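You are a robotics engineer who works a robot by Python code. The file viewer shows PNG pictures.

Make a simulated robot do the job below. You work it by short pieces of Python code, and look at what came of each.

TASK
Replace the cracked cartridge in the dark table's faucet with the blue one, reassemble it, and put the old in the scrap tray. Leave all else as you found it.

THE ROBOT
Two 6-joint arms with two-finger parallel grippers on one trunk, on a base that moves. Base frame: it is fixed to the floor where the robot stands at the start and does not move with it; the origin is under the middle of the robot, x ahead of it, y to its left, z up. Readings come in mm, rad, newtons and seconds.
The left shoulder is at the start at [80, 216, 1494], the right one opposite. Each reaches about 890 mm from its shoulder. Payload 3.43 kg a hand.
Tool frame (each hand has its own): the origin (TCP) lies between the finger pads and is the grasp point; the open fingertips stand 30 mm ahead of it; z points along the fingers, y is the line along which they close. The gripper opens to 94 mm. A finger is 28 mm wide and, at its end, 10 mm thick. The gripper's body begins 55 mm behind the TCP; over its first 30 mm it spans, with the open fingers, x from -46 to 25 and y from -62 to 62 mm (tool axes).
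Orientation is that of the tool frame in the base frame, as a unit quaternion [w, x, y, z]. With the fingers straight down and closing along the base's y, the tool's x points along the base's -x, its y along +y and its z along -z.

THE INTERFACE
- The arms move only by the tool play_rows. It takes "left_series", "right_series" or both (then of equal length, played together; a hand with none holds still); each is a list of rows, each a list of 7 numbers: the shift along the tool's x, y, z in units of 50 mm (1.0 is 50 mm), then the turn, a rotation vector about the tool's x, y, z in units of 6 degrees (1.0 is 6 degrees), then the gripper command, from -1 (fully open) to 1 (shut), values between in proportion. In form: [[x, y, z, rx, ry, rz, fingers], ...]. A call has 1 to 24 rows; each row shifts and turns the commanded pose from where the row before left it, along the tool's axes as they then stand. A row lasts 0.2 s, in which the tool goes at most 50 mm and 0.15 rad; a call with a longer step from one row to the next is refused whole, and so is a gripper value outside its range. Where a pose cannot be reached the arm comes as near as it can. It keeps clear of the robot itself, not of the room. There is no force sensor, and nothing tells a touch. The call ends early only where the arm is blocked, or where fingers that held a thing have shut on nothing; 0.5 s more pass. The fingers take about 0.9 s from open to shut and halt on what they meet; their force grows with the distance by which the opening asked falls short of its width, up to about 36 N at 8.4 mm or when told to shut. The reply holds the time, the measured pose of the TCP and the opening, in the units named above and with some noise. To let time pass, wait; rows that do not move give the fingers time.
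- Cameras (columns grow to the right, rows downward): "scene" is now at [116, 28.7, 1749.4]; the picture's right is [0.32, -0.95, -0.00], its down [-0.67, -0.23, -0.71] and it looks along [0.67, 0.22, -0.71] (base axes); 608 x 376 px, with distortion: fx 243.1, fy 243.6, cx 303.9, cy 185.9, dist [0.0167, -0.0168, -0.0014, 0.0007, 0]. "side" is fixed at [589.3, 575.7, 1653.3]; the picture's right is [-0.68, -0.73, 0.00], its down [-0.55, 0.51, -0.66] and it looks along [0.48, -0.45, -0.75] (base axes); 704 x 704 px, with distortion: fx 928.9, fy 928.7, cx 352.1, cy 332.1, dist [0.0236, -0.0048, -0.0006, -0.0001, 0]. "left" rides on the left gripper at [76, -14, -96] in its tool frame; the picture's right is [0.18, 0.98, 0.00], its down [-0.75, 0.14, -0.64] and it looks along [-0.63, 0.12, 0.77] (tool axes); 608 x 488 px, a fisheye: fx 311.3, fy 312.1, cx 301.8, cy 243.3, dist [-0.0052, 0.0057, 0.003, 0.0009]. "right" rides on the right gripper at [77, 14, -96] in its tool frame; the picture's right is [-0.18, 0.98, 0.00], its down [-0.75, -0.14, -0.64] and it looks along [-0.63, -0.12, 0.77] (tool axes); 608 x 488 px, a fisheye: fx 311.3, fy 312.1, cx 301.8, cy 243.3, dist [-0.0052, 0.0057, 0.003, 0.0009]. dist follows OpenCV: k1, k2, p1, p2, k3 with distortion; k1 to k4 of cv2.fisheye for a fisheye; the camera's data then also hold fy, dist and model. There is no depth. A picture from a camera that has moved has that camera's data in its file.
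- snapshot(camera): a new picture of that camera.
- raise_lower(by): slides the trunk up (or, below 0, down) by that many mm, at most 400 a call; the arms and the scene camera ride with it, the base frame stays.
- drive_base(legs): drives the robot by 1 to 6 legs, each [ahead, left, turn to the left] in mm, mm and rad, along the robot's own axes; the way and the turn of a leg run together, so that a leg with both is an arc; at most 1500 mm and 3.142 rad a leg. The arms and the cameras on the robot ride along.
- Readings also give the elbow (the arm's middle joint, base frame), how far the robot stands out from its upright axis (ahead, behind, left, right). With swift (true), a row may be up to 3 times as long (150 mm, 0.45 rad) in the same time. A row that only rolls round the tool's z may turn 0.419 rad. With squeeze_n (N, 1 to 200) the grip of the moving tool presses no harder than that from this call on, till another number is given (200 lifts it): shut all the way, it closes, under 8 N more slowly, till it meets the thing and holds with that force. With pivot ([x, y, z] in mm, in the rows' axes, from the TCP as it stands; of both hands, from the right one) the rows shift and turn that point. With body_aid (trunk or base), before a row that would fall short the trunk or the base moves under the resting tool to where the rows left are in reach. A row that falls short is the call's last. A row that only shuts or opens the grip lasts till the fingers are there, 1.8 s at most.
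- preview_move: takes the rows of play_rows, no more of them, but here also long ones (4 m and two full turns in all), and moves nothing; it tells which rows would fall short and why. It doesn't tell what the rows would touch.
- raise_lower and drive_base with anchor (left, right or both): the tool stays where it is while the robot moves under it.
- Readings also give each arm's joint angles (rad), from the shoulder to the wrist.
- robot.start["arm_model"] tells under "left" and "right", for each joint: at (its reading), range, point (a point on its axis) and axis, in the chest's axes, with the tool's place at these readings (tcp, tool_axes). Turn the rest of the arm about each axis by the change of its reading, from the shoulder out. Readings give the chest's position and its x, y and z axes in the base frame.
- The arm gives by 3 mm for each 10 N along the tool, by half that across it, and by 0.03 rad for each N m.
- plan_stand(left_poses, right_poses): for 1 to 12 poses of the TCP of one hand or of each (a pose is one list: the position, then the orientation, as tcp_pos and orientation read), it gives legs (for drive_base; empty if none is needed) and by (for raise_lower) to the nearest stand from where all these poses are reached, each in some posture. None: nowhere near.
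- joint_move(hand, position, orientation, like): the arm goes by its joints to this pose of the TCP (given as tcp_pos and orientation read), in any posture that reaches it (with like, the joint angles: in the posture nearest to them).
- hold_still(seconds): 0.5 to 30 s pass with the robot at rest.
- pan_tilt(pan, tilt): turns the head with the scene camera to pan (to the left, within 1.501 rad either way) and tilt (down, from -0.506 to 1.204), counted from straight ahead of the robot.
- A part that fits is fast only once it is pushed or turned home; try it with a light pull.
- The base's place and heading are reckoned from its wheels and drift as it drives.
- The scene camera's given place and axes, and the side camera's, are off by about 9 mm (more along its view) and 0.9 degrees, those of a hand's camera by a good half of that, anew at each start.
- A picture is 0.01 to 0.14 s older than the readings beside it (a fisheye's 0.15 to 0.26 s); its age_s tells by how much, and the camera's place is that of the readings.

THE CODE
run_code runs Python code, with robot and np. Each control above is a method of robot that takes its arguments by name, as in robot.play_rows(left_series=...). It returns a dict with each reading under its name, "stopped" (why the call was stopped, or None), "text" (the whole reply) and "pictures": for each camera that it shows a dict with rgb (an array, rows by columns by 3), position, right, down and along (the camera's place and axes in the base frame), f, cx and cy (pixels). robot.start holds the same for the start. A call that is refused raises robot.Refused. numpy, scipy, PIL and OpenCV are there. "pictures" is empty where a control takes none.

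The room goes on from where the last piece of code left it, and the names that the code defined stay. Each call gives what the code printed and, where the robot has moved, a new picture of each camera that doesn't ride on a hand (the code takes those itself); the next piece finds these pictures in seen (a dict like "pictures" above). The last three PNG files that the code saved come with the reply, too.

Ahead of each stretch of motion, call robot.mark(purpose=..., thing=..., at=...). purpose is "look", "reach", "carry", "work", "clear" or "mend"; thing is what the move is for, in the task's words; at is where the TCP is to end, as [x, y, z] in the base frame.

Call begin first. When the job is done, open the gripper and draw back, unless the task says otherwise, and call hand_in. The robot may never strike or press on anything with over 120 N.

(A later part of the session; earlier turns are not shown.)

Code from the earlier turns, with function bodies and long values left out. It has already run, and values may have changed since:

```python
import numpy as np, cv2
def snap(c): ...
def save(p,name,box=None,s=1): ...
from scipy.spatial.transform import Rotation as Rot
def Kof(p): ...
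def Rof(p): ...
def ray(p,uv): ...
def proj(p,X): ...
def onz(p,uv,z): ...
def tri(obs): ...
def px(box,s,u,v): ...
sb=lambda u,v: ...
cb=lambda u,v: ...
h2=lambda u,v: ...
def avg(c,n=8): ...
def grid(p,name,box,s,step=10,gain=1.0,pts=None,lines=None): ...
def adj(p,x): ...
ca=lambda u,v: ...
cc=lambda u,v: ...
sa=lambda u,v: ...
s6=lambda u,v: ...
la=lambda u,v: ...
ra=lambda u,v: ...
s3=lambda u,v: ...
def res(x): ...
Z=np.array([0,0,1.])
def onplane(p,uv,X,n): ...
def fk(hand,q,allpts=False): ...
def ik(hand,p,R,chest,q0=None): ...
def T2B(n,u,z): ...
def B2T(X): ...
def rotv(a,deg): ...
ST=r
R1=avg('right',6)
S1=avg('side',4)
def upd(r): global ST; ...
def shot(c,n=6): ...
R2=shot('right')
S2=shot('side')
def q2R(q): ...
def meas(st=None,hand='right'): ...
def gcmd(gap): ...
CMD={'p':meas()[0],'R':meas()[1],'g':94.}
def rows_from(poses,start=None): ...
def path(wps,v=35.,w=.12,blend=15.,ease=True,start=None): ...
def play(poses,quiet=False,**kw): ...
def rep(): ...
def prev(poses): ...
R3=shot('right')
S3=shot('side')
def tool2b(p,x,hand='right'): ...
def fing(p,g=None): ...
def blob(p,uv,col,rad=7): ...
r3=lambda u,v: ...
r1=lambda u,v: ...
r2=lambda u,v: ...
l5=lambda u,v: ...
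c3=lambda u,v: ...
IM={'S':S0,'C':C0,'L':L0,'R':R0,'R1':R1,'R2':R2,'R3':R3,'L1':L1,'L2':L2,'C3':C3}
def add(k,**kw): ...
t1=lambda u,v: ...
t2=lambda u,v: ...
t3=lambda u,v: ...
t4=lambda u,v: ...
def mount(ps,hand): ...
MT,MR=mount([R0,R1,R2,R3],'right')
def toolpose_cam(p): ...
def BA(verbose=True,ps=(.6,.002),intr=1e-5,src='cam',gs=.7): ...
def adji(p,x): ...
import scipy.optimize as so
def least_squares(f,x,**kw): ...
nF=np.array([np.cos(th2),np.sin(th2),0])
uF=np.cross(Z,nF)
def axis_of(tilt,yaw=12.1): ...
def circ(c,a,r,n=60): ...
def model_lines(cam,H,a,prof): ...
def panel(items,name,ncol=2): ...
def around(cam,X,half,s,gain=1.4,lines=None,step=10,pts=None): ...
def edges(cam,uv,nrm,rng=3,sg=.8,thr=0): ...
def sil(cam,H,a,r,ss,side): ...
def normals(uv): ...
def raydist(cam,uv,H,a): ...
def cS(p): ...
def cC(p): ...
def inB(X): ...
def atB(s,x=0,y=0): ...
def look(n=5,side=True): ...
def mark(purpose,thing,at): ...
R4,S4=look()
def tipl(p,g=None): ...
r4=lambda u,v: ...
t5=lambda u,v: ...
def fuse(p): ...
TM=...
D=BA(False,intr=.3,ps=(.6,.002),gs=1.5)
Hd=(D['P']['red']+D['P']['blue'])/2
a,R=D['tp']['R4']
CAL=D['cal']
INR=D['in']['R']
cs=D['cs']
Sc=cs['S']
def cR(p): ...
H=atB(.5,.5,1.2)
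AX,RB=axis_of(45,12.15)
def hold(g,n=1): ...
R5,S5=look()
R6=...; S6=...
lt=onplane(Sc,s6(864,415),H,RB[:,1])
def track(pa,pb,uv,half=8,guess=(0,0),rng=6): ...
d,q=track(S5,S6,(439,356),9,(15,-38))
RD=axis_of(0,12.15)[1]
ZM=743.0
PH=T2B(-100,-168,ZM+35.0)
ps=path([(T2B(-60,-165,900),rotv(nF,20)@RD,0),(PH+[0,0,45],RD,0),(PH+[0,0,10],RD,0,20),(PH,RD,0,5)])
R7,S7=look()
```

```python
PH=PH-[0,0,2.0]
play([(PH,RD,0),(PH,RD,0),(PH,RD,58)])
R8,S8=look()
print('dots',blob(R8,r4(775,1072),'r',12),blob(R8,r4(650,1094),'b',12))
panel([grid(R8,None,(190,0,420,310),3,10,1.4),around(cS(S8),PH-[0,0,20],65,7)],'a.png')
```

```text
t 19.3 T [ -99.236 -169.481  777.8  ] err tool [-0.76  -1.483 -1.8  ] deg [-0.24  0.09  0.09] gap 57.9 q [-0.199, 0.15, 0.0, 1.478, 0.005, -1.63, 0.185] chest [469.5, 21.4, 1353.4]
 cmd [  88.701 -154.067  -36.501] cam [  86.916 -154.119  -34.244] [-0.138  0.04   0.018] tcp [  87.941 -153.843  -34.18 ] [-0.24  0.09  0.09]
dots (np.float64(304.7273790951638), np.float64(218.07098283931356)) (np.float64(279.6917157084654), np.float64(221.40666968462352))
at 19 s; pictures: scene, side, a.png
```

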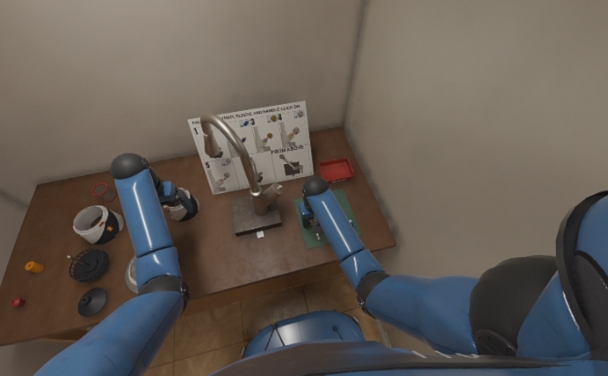

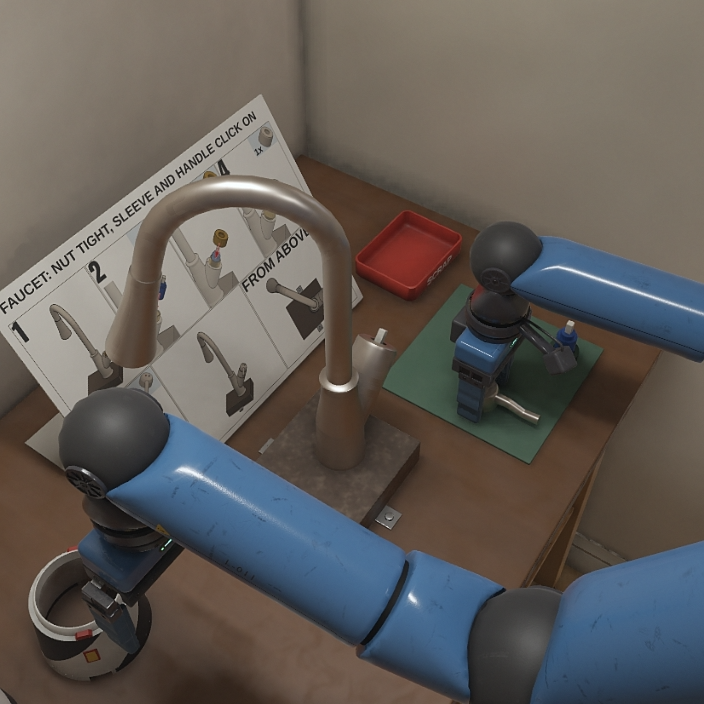

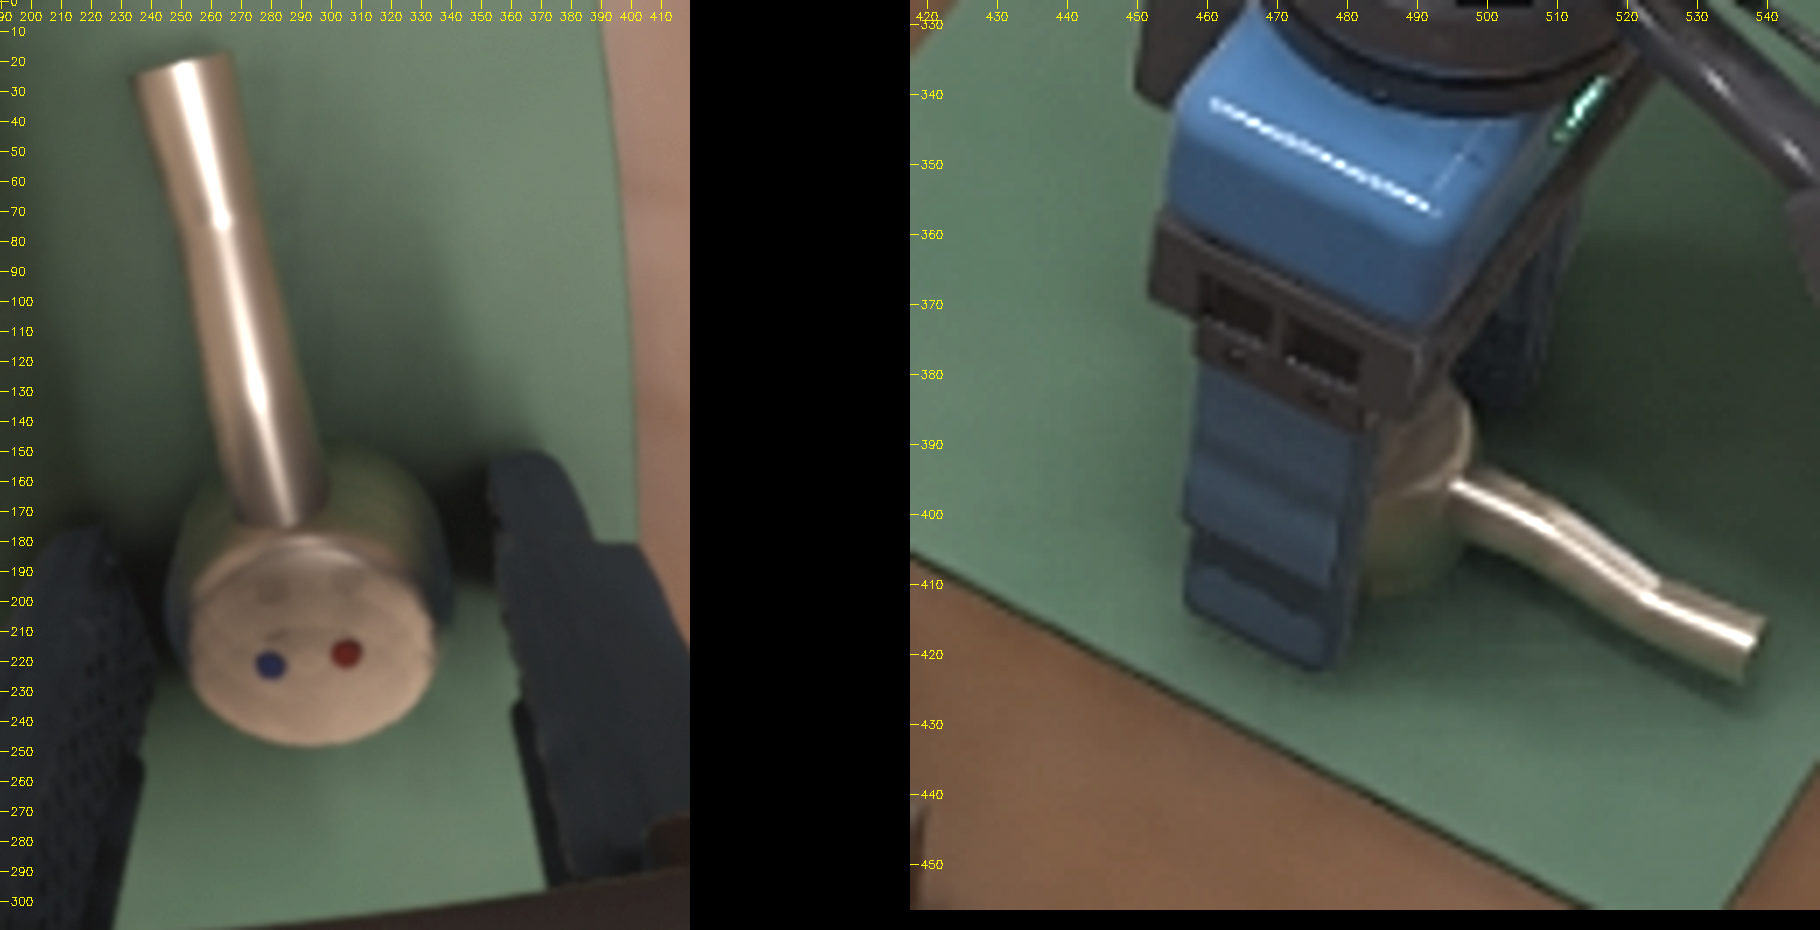

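```python
HAND_REF=dict(p=CMD['p'].copy(),R=CMD['R'].copy(),img=R8)
zb=D['P']['blkFRt'][2]
cp=np.array([onz(Sc,s6(*q),zb) for q in[(92,975),(110,1020),(160,1062),(235,1080),(310,1065),(365,1025),(390,975)]])
f=least_squares(lambda x:np.linalg.norm(cp[:,:2]-x[:2],axis=1)-x[2],[1030,160,28]);FC=np.r_[f.x[:2],zb];print(f.x,(FC-H)@nF,(FC-H)@uF,H[2]-zb)
for q in[(140,100),(312,100),(152,400),(312,400),(114,522),(354,522),(130,590),(348,590),(118,660),(362,660),(98,770),(382,770),(95,880),(387,880)]:
    d,s_=raydist(Sc,[s6(*q)],FC,Z);X=FC+Z*s_[0]-uF*abs(d[0]);print(q,d,s_,inB(X))
col=[(0,29),(60,25),(110,20.5),(121,22),(126,14.5),(200,14.5)]
panel([around(c,FC+[0,0,110],h,600/2/h,lines=model_lines(c,FC,Z,col)) for c,h in((cs['R1'],60),(cs['R4'],90),(cs['S'],70),(cs['L1'],60))],'a.png',2)
```

```text
[1018.385  174.663   28.412] 0.9461195295404264 92.08214888720015 133.97443702528597
(140, 100) [-13.505] [235.967] [ -1.015 127.682  16.558]
(312, 100) [13.314] [235.33] [ -1.015 127.366  15.972]
(152, 400) [-13.189] [162.767] [ -1.015  76.144 -35.426]
(312, 400) [13.342] [162.078] [ -1.015  75.55  -35.805]
(114, 522) [-20.33] [130.99] [ -1.009  48.625 -52.846]
(354, 522) [20.505] [129.88] [ -1.009  47.717 -53.507]
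(130, 590) [-18.069] [111.893] [ -1.011  36.721 -67.949]
(348, 590) [19.582] [110.953] [ -1.009  34.986 -67.544]
(118, 660) [-20.65] [92.19] [ -1.008  20.963 -80.055]
(362, 660) [22.143] [91.09] [ -1.007  19.13  -79.777]
(98, 770) [-25.074] [60.086] [ -1.005  -4.866 -99.628]
(382, 770) [25.972] [58.646] [  -1.004   -6.519 -100.012]
(95, 880) [-26.599] [25.957] [  -1.003  -30.077 -122.683]
(387, 880) [27.231] [24.336] [  -1.003  -31.67  -123.382]
at 19 s; pictures: a.png
```

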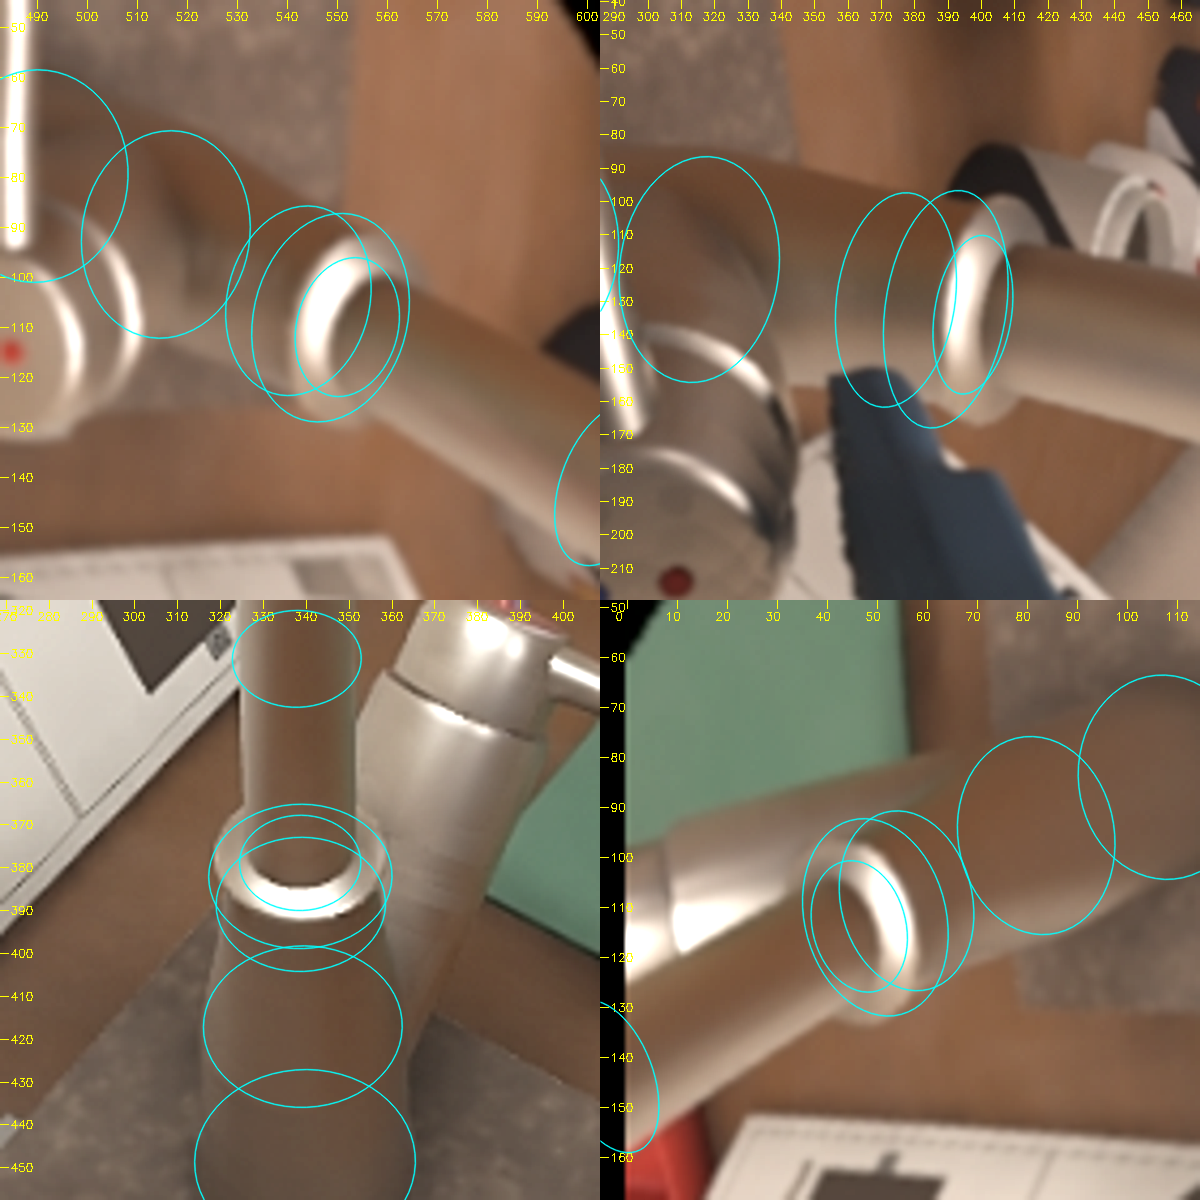

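```python
def fpose(p): return toolpose_cam(fuse(p))
def rebase(p,k=.8):
    a,R=fpose(p);CMD['p']=CMD['p']+k*(a-CMD['p'])
def errT(p):
    a,R=fpose(p);e=a-p['cmd']['p'];return np.array([e@nF,e@uF,e[2]])
for p in(R4,R5,R6,R7,R8):print(errT(p))
HAND_REF['true']=fpose(R8)
rebase(R8,1.0)
ps=path([(CMD['p']+[0,0,50],RD,58,28),(T2B(-45,-160,900),rotv(nF,25)@RD,58),(atB(45),RB,58),(atB(22),RB,58,20)]);prev(ps)
mark('reach','faucet sleeve',atB(-21.5))
play(ps)
R9,S9=look();print(errT(R9))
prof=[(-28,21.7),(-32,23.3),(-70,23.3)]
def sq(c,R,h=4.5): return np.array([c+R@[x*h,y*h,0] for x,y in((1,1),(1,-1),(-1,-1),(-1,1),(1,1))])
c=cR(R9);c2=cS(S9)
panel([around(c,atB(-28),65,6,lines=model_lines(c,H,AX,prof)+[proj(c,sq(atB(-12),RB))]),around(c,atB(-28),65,6)],'a.png')
grid(c2,'b.png',(330,250,570,450),5,10,1.3);
```

```text
[ 0.698 -0.049 -0.504]
[-0.306  0.428  0.011]
[ 2.675 -0.985  1.946]
[ 0.764 -1.272  1.883]
[ 1.274 -1.557  1.68 ]
every row is in reach
t 22.1 T [-11.289 -97.697 924.6  ] err tool [-0.193  0.556  2.972] deg [ 0.047  0.321 -0.014] gap 57.9 q [-0.017, 0.398, 0.0, 1.398, 0.801, -1.733, 0.162] chest [469.5, 21.1, 1353.4]
 cmd [-0.  0. 22.] cam [-1.206 -0.197 20.032] [-0.045  0.309 -0.069] tcp [-0.193  0.556 19.028] [ 0.047  0.321 -0.014]
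[ 0.698  1.874 -1.62 ]
at 22 s; pictures: scene, side, a.png, b.png
```

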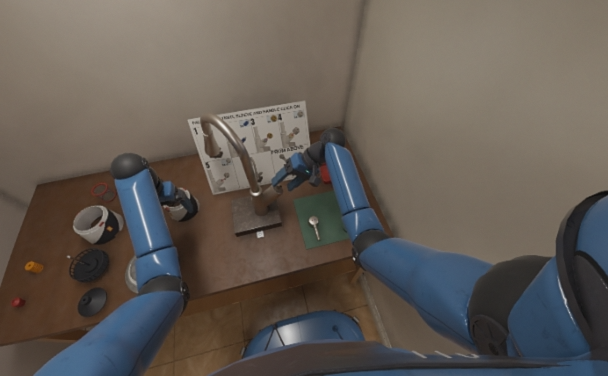

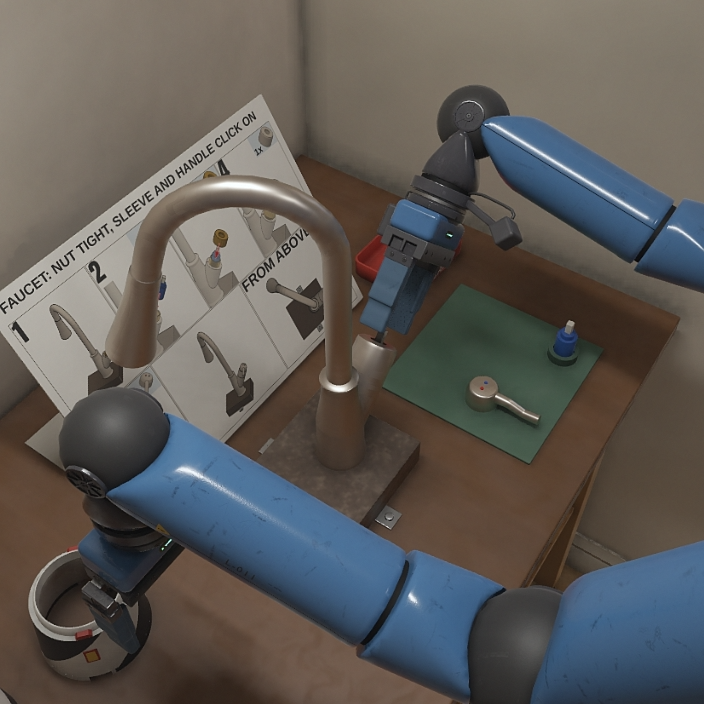

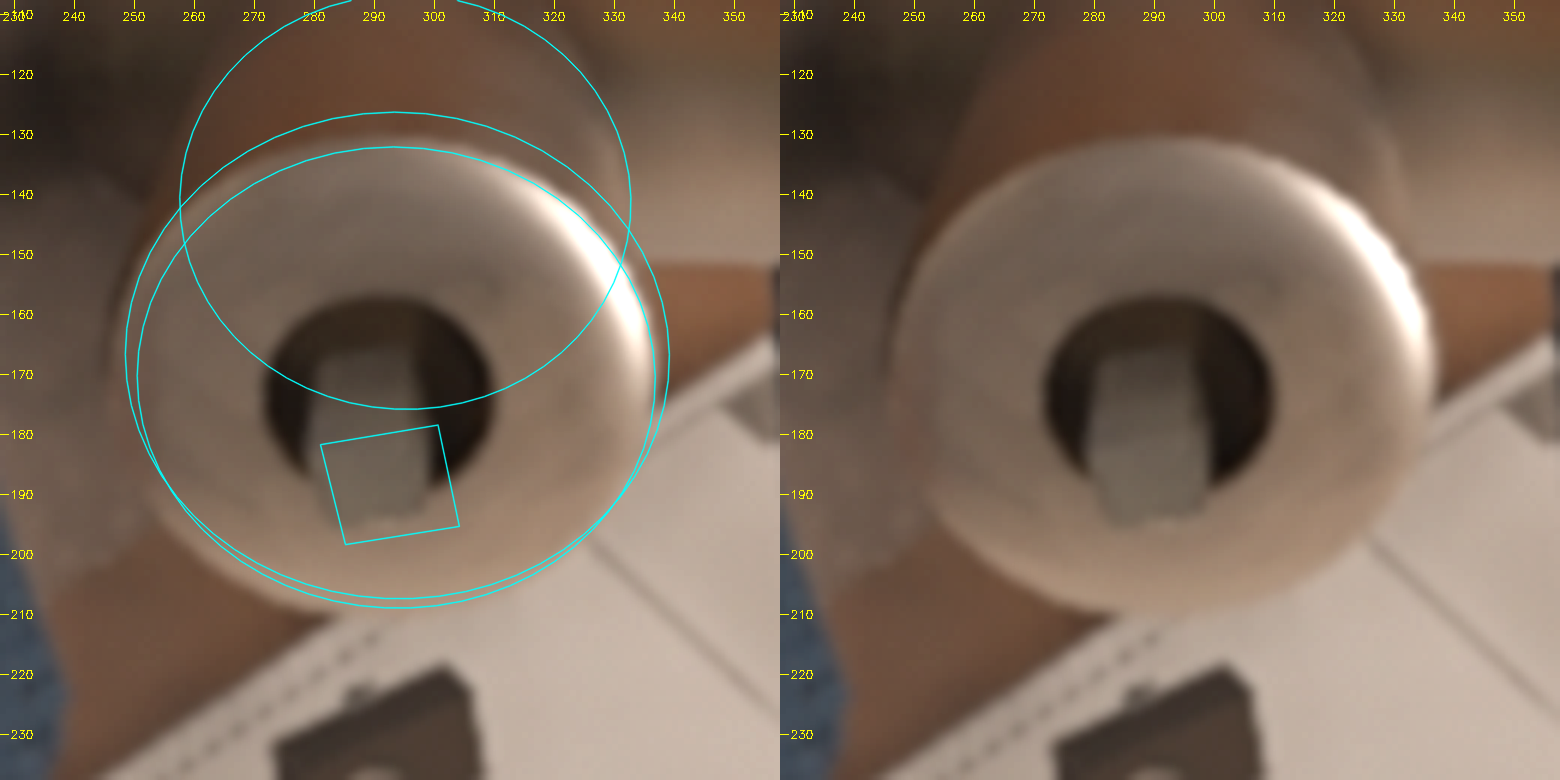

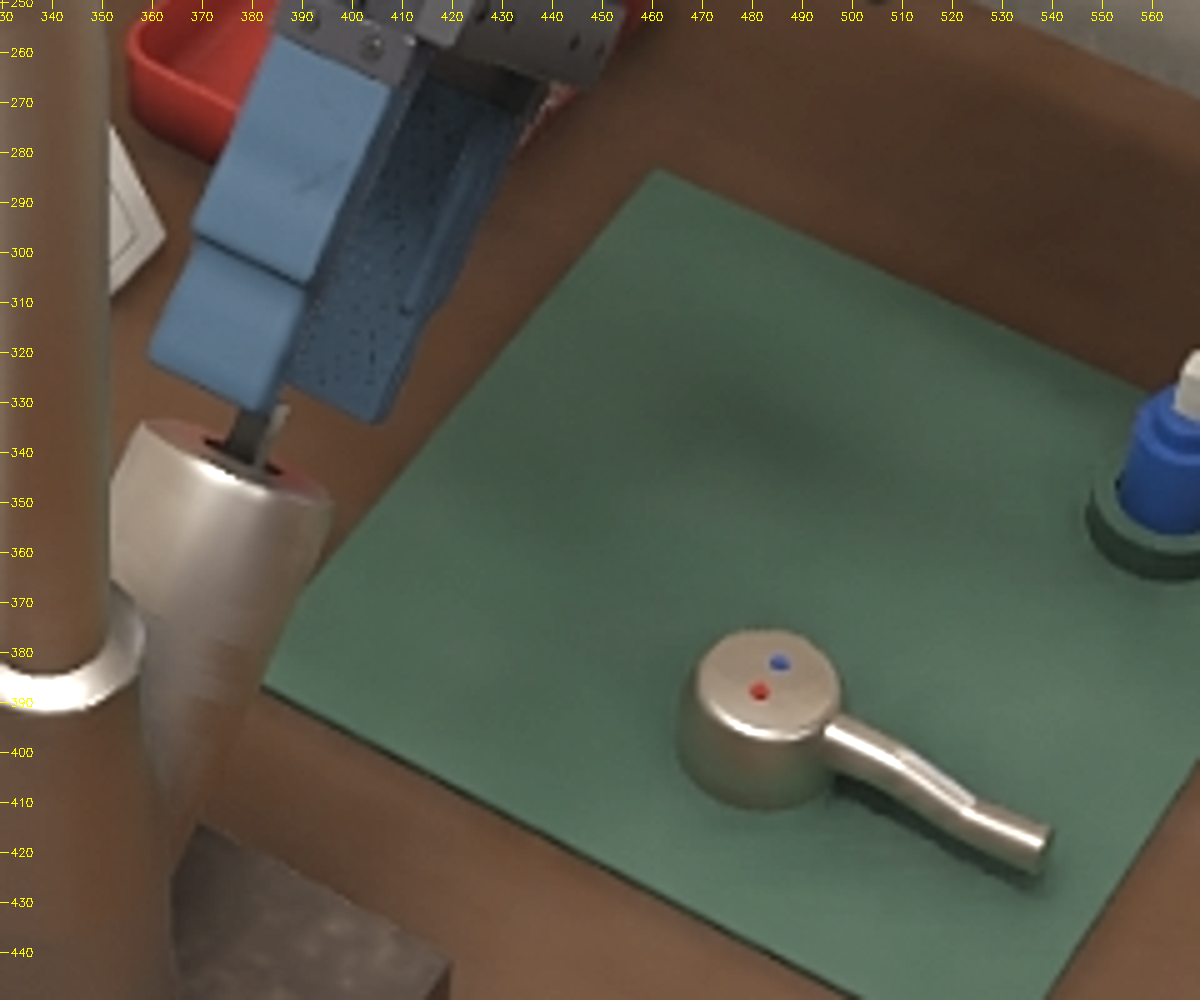

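```python
H=(D['P']['red']+D['P']['blue'])/2
def cam_from_tool(p,a,R):
    q=dict(p);q['position']=a+R@MT;q['right'],q['down'],q['along']=(R@MR).T
    return adji(adj(q,CAL['R']),INR)
def cT(p): return cam_from_tool(p,np.zeros(3),np.eye(3))     # camera in tool frame
def ledblob(q,uv,rad=8):
    a=q['rgb'].astype(float);u,v=int(round(uv[0])),int(round(uv[1]));w=a[v-rad:v+rad+1,u-rad:u+rad+1]
    m=np.clip(w[...,1]-np.median(w[...,1])-40,0,None)*((w[...,1]-w[...,2])>-3);yy,xx=np.mgrid[:m.shape[0],:m.shape[1]]
    return np.array([u-rad+(m*xx).sum()/m.sum(),v-rad+(m*yy).sum()/m.sum()]) if m.sum()>200 else None
o=[('R1',S1,(516,73)),('R2',S2,(499,186)),('R3',S3,(474,190)),('R4',S4,(445,245))]
uvs=[ledblob(q,uv) for k,q,uv in o]
f=least_squares(lambda x:np.concatenate([proj(Sc,D['tp'][k][0]+D['tp'][k][1]@x)-uv for (k,_,_),uv in zip(o,uvs)]),[25,0,-80]);LED=f.x;print(LED,f.fun)
a4,R4t=D['tp']['R4']
SCR=R4t.T@(onplane(Sc,(394,267),a4+R4t@[0,27.5+15.67,0],R4t[:,1])-a4)-[0,28,0];print(SCR)
def circle_edges(cam,c,a,r,rng=4,thr=10,keep=None,n=72):
    uv=proj(cam,circ(c,a,r,n));nr=normals(uv)
    if keep is not None: m=keep(uv,uv.mean(0));uv,nr=uv[m],nr[m]
    return edges(cam,uv,nr,rng,thr=thr)
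def circ_res(cam,e,c,a,r):
    d=ray(cam,e);X=cam['position']+d*(((c-cam['position'])@a)/(d@a))[:,None]
    return np.linalg.norm(X-c,axis=1)-r
def fix(p,q,circles=(),verbose=True):
    a0,R0_=fpose(p);g=p['st']['right_finger_gap'];ob=[]
    uv=ledblob(q,proj(Sc,a0+R0_@LED))
    if uv is not None: ob.append((LED,uv))
    X=SCR+[0,g/2,0];d,sc=track(S4,q,(394,267),7,proj(Sc,a0+R0_@X)-[394,267],4)
    if sc>.75: ob.append((X,d+[394,267]))
    x=np.zeros(6+len(circles));pose=lambda x:(a0+x[:3],Rot.from_rotvec(x[3:6]).as_matrix()@R0_)
    P=D['P'];segs=[(P['blkFRb'],P['blkBRb']),(P['blkFRb'],P['blkFRt'])]
    for rng in(4,2.5):
        cam=cam_from_tool(p,*pose(x));es=[circle_edges(cam,atB(c[0]),AX,c[1]+x[6+i],rng,keep=c[2] if len(c)>2 else None) for i,c in enumerate(circles)]
        ls=[]
        for (A,B),tt in zip(segs,(np.linspace(.05,.5,8),np.linspace(.25,.75,4))):
            uv=proj(cam,A+np.outer(tt,B-A));ls.append(edges(cam,uv,normals(uv),rng,thr=8))
        def res(x):
            a,R=pose(x);cam=cam_from_tool(p,a,R);r=list(x[:3]/.9)+list(x[3:6]/.002)+list(x[6:]/.5)
            for X,uv in ob: r+=list((proj(Sc,a+R@X)-uv)/.35)
            for i,(c,e) in enumerate(zip(circles,es)): r+=list(circ_res(cam,e,atB(c[0]),AX,c[1]+x[6+i])/.4)
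            for (A,B),e in zip(segs,ls):
                if len(e)>1:
                    n=np.cross(A-cam['position'],B-A);r+=list(ray(cam,e)@n/np.linalg.norm(n)*311/1.5)
            return np.array(r)
        f=so.least_squares(res,x,loss='cauchy',f_scale=1.5,x_scale=[1,1,1,.003,.003,.003]+[1]*len(circles));x=f.x
    a,R=pose(x);p['fix']=(a,R)
    if verbose: print('fix',inB(a),'rot',np.degrees(Rot.from_matrix(RB.T@R).as_rotvec()),'read',inB(a0),'dr',x[6:],'side res',[(proj(Sc,a+R@X)-uv).round(2) for X,uv in ob],'n',[len(e) for e in es+ls],'rms',np.sqrt(np.median(f.fun**2)).round(2))
    return a,R
def cF(p): return cam_from_tool(p,*p['fix'])
hole=(-28,9.6,lambda uv,m:~((uv[:,1]>m[1])&(abs(uv[:,0]-m[0]+2)<14)))
fix(R9,S9,[hole]);
for p,q in((R4,S4),(R5,S5),(R6,S6)):fix(p,q)
c=cF(R9);c2=cS(S6);prof=[(-28,9.6),(-28,21.7),(-32,23.3),(-70,23.3)]
panel([around(c,atB(-28),65,6,lines=model_lines(c,H,AX,prof)+[proj(c,sq(atB(-13),RB))]),around(c2,atB(-28),32,12,lines=model_lines(c2,H,AX,prof)+[proj(c2,sq(atB(-13),RB))])],'a.png')
```

```text
[ 24.858  -2.552 -87.669] [ 0.561 -0.345 -0.791  0.32  -0.086  0.363  0.202 -0.241]
[ -0.361  15.17  -47.439]
fix [ 0.033  1.7   19.889] rot [-0.037  0.241 -0.07 ] read [-0.298  0.714 19.504] dr [0.083] side res [array([-0.25, -0.14]), array([0.07, 0.33])] n [52, 1, 4] rms 0.1
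fix [-0.74  -1.202  8.151] rot [ 0.104 -0.181  0.246] read [-0.791 -1.057  8.153] dr [] side res [array([ 0.07, -0.1 ]), array([-0.12,  0.08])] n [1, 4] rms 0.12
fix [0.369 0.504 8.175] rot [ 0.104  0.026 -0.023] read [0.706 0.846 8.178] dr [] side res [array([-0.15, -0.1 ]), array([-0.  ,  0.03])] n [0, 4] rms 0.36
fix [-2.004  1.926 51.615] rot [-0.36  -0.063 -0.079] read [-2.273  1.212 52.048] dr [] side res [array([-0.21, -0.1 ]), array([0.01, 0.03])] n [5, 4] rms 0.39
at 22 s; pictures: a.png
```

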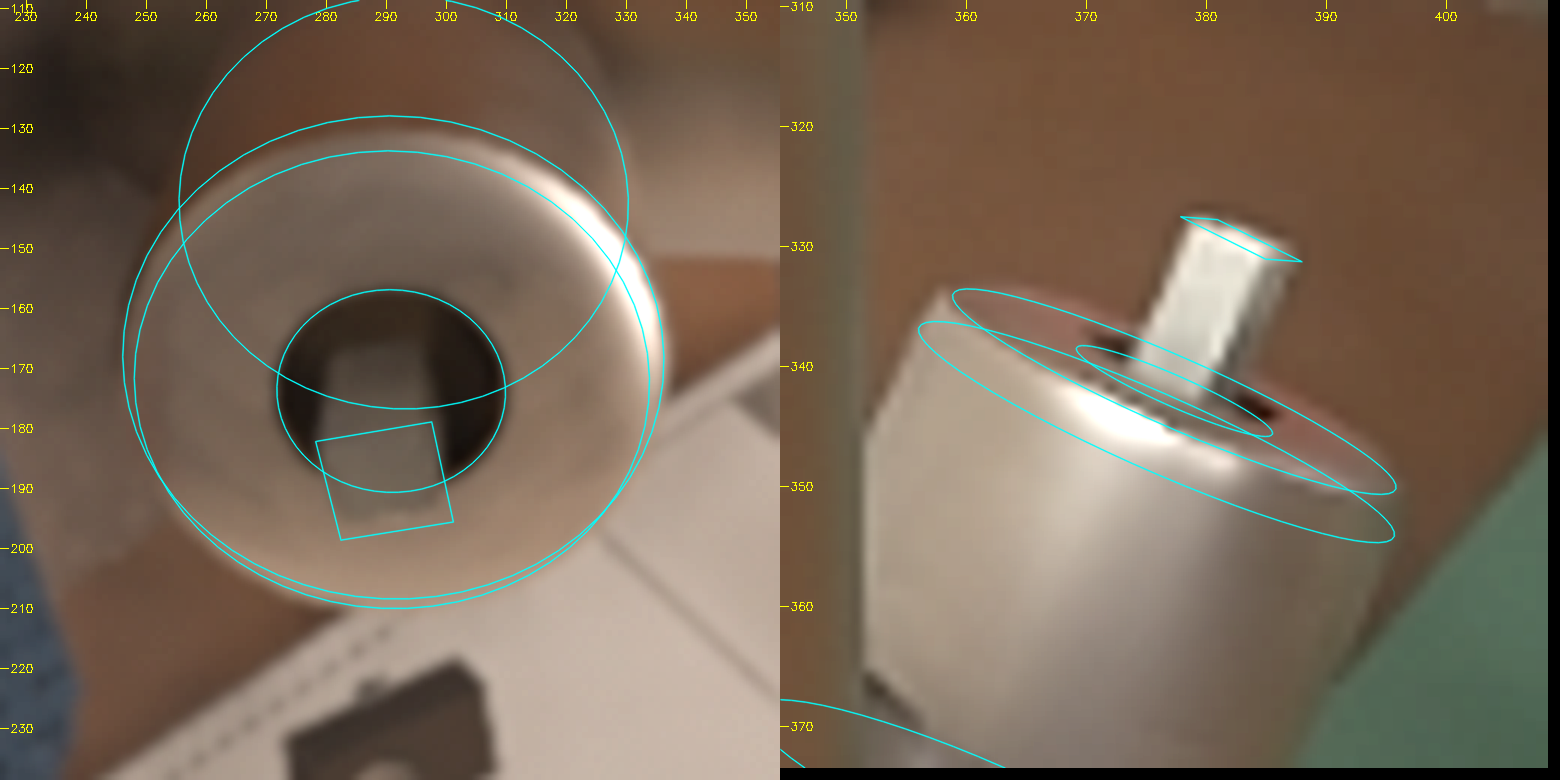

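```python
CMD['p']=R9['fix'][0].copy()
play(path([(atB(-21,0,.2),RB,58,14)]))
R10,S10=look();fix(R10,S10,[(-28,9.6,lambda uv,m:~((uv[:,1]>m[1])&(abs(uv[:,0]-m[0]+2)<19)))])
c=cF(R10);panel([around(c,atB(-35),100,4,lines=model_lines(c,H,AX,prof)),around(cS(S10),atB(-40),50,8)],'a.png')
```

```text
t 23.4 T [-12.354 -70.481 894.2  ] err tool [ 1.201 -1.359  0.741] deg [ 0.059  0.216 -0.058] gap 57.9 q [-0.075, 0.394, 0.0, 1.312, 0.787, -1.628, 0.138] chest [469.5, 21.4, 1353.4]
 cmd [ -0.    0.2 -21. ] cam [ -0.166  -0.896 -22.702] [ 0.044  0.266 -0.046] tcp [  1.201  -1.159 -21.741] [ 0.059  0.216 -0.058]
fix [  0.627   1.077 -21.858] rot [ 0.031  0.199 -0.104] read [  0.518  -1.027 -22.222] dr [0.131] side res [array([0.1 , 0.11]), array([-0.14,  0.65])] n [51, 0, 4] rms 0.09
at 23 s; pictures: scene, side, a.png
```

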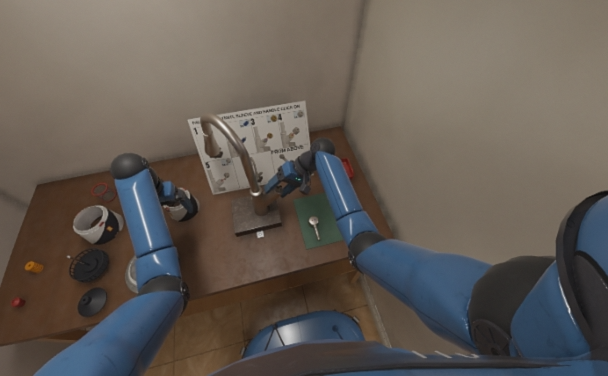

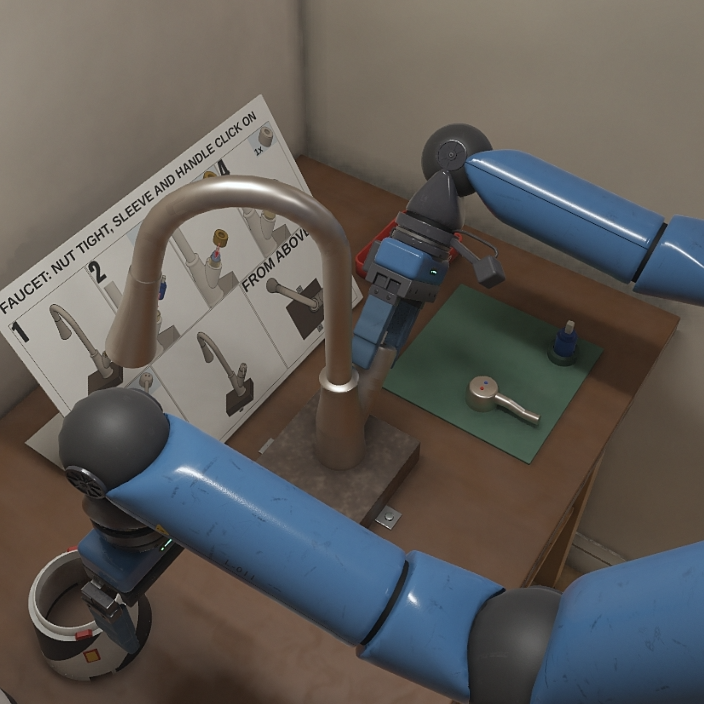

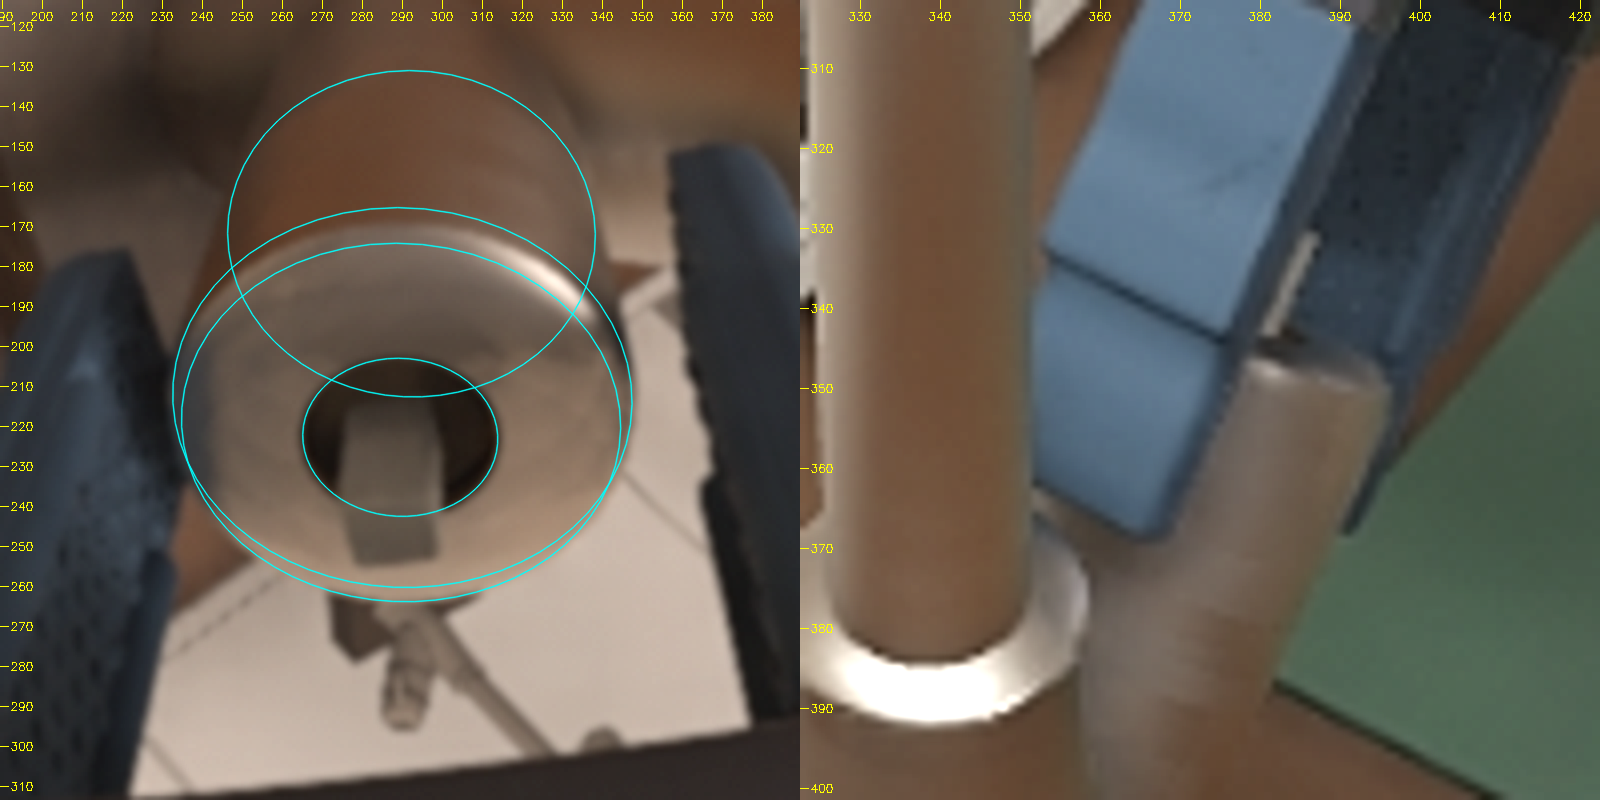

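```python
CMD['p']=atB(-21.8,.5,.6)
play([(atB(-21.8),RB,52),(atB(-21.8),RB,0)])
hole2=(-28,9.7,lambda uv,m:~((uv[:,1]>m[1])&(abs(uv[:,0]-m[0]+2)<19)))
R11,S11=look();fix(R11,S11,[hole2])
if 42<ST['right_finger_gap']<50:
    mark('work','faucet sleeve',atB(46))
    play(path([(atB(-4),RB,0,5),(atB(46),RB,0,12)]))
    R12,S12=look();fix(R12,S12)
    panel([grid(p,None,(190,40,420,310),3.5,10,1.4) for p in(R11,R12)],'a.png')
    panel([grid(p,None,(330,250,480,400),5.5,10,1.3) for p in(S11,S12)],'b.png')
```

```text
t 25.2 T [-10.726 -70.52  894.6  ] err tool [-0.426 -0.907 -0.372] deg [-0.086  0.253 -0.179] gap 45.3 q [-0.073, 0.396, 0.0, 1.309, 0.789, -1.628, 0.134] chest [470.5, 19.8, 1353.2]
 cmd [ -0.   -0.  -21.8] cam [ -0.784  -1.081 -21.946] [-0.065  0.226 -0.104] tcp [ -0.426  -0.907 -21.428] [-0.086  0.253 -0.179]
fix [ -0.06    0.117 -22.251] rot [-0.078  0.21  -0.18 ] read [ -0.605  -0.994 -21.687] dr [0.01] side res [array([-0.04,  1.  ]), array([0.05, 1.62])] n [51, 0, 4] rms 0.11
t 27.4 T [ -11.826 -119.461  941.7  ] err tool [ 0.802 -2.206 -0.481] deg [-0.196  0.198 -0.078] gap 45.3 q [0.026, 0.403, 0.0, 1.447, 0.813, -1.801, 0.173] chest [471.0, 19.8, 1353.1]
 cmd [-0.  0. 46.] cam [ 0.718 -2.288 46.879] [-0.124  0.188 -0.122] tcp [ 0.802 -2.206 46.481] [-0.196  0.198 -0.078]
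fix [ 0.401 -1.214 47.85 ] rot [-0.187  0.172 -0.089] read [ 0.76  -2.247 46.68 ] dr [] side res [array([-0.23, -0.04]), array([0.2 , 0.15])] n [5, 4] rms 0.13
at 27 s; pictures: scene, side, a.png, b.png
```

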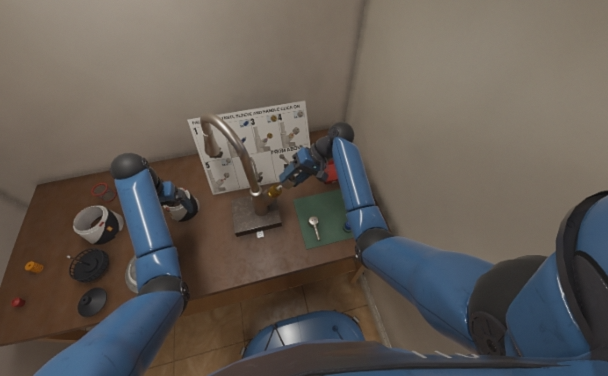

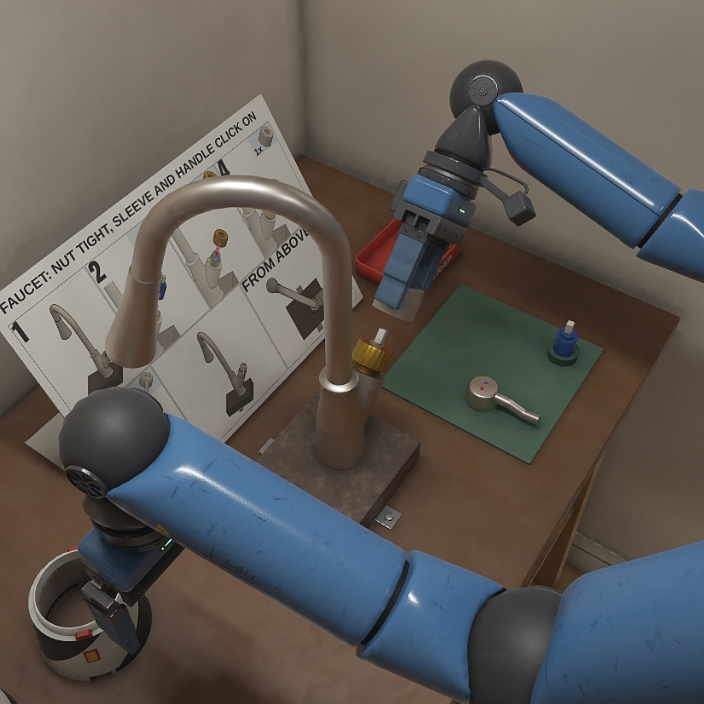

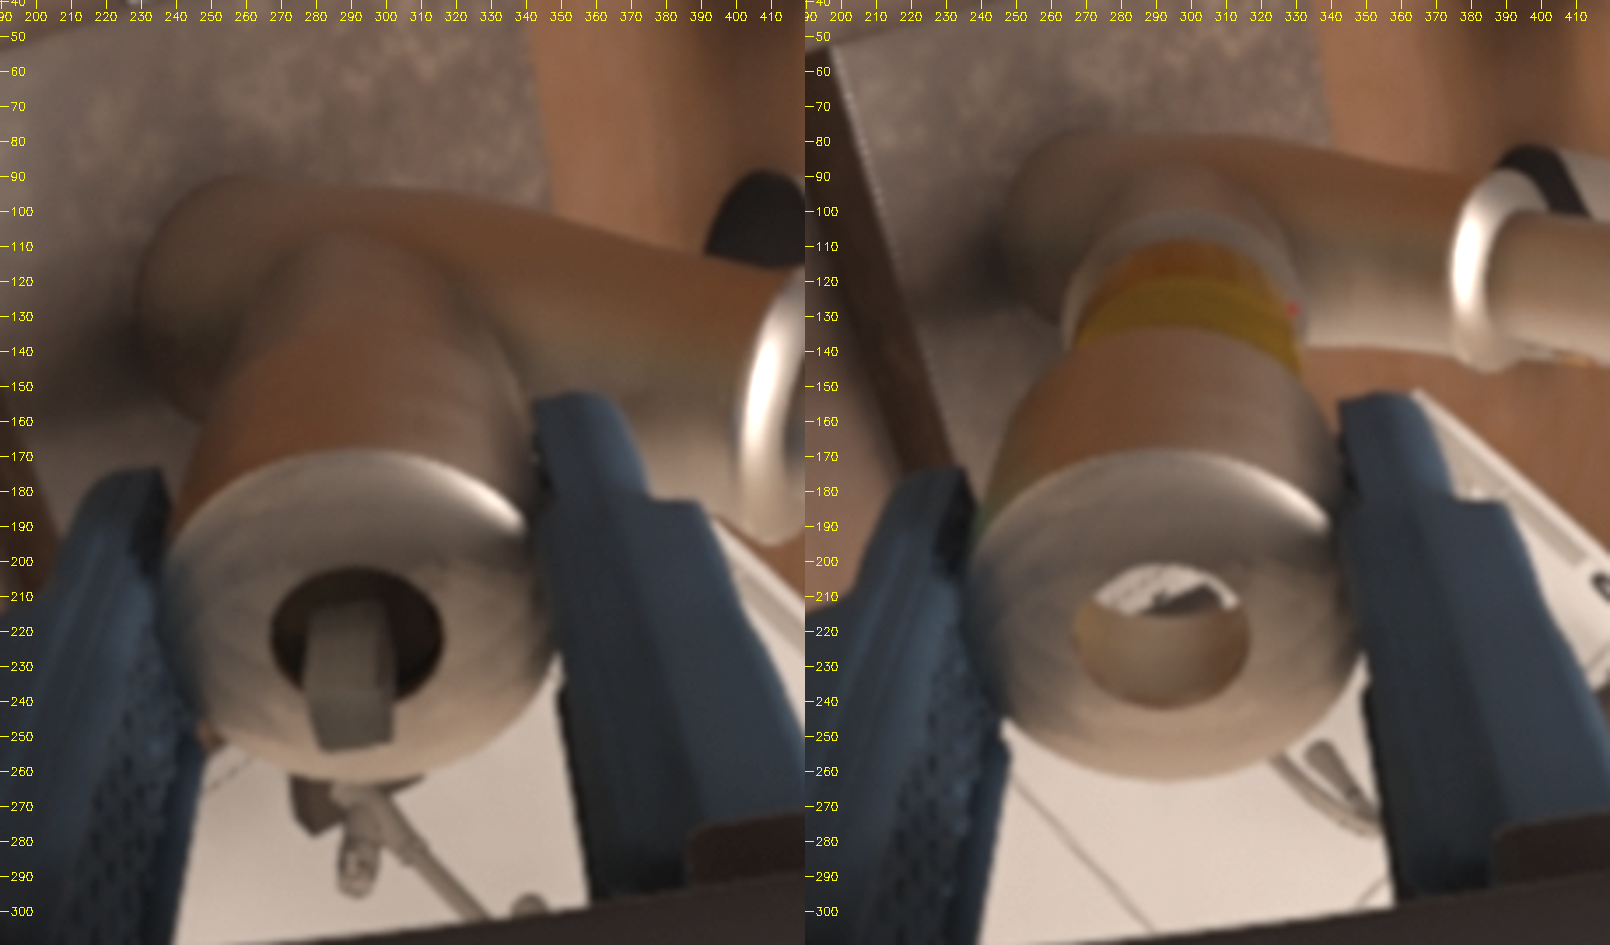

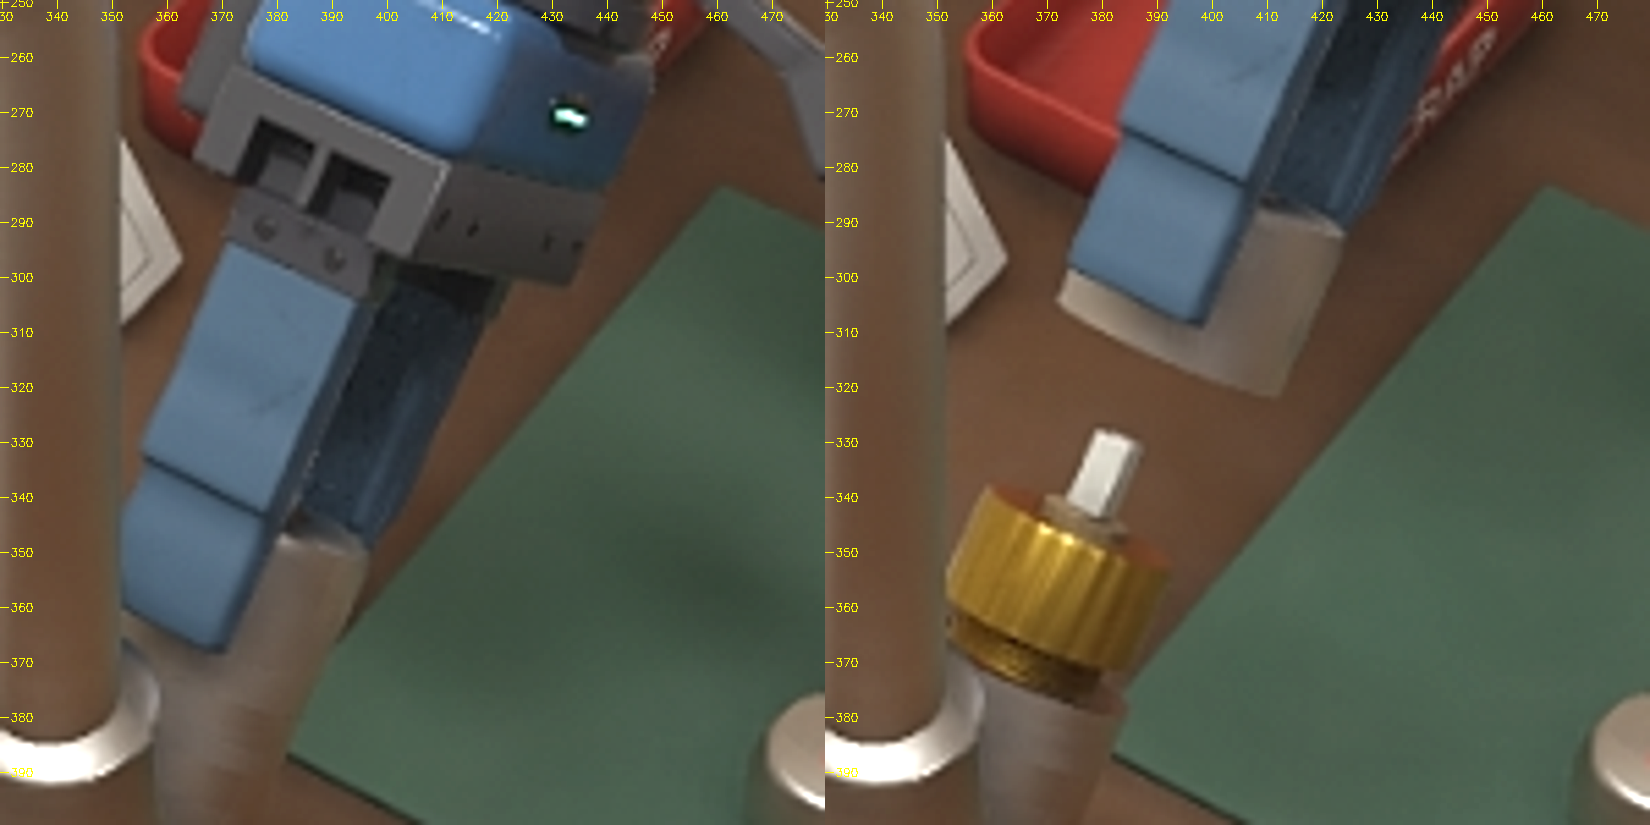

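```python
s12=lambda u,v:px((330,250),5.5,u-825,v)
for nm,q in[('nut top L',(987,488)),('nut top R',(1171,570)),('nut bot R',(1127,672)),('nut bot L',(946,580)),('shoulder R',(1128,712)),('thread R',(1103,685)),('neck top L',(1048,496)),('neck top R',(1128,531)),('stem L',(1094,429)),('stem R',(1142,447)),('slv bot L',(1056,300)),('slv bot R',(1277,398)),('slv top R',(1344,234))]:
    print(nm,*raydist(Sc,[s12(*q)],H,AX))
c=cF(R12);panel([around(c,atB(-50),50,8),around(cS(S12),atB(-45),33,12),around(cC(shot('scene')),atB(-45),20,20)],'a.png',2)
```

```text
nut top L [-19.71] [-32.256]
nut top R [19.739] [-32.401]
nut bot R [19.986] [-54.463]
nut bot L [-19.837] [-52.278]
shoulder R [23.357] [-61.653]
thread R [16.719] [-58.791]
neck top L [-8.137] [-28.876]
neck top R [8.957] [-28.82]
stem L [-5.182] [-13.104]
stem R [4.814] [-12.537]
slv bot L [-22.09] [7.142]
slv bot R [24.969] [7.017]
slv top R [23.885] [41.475]
at 27 s; pictures: a.png
```

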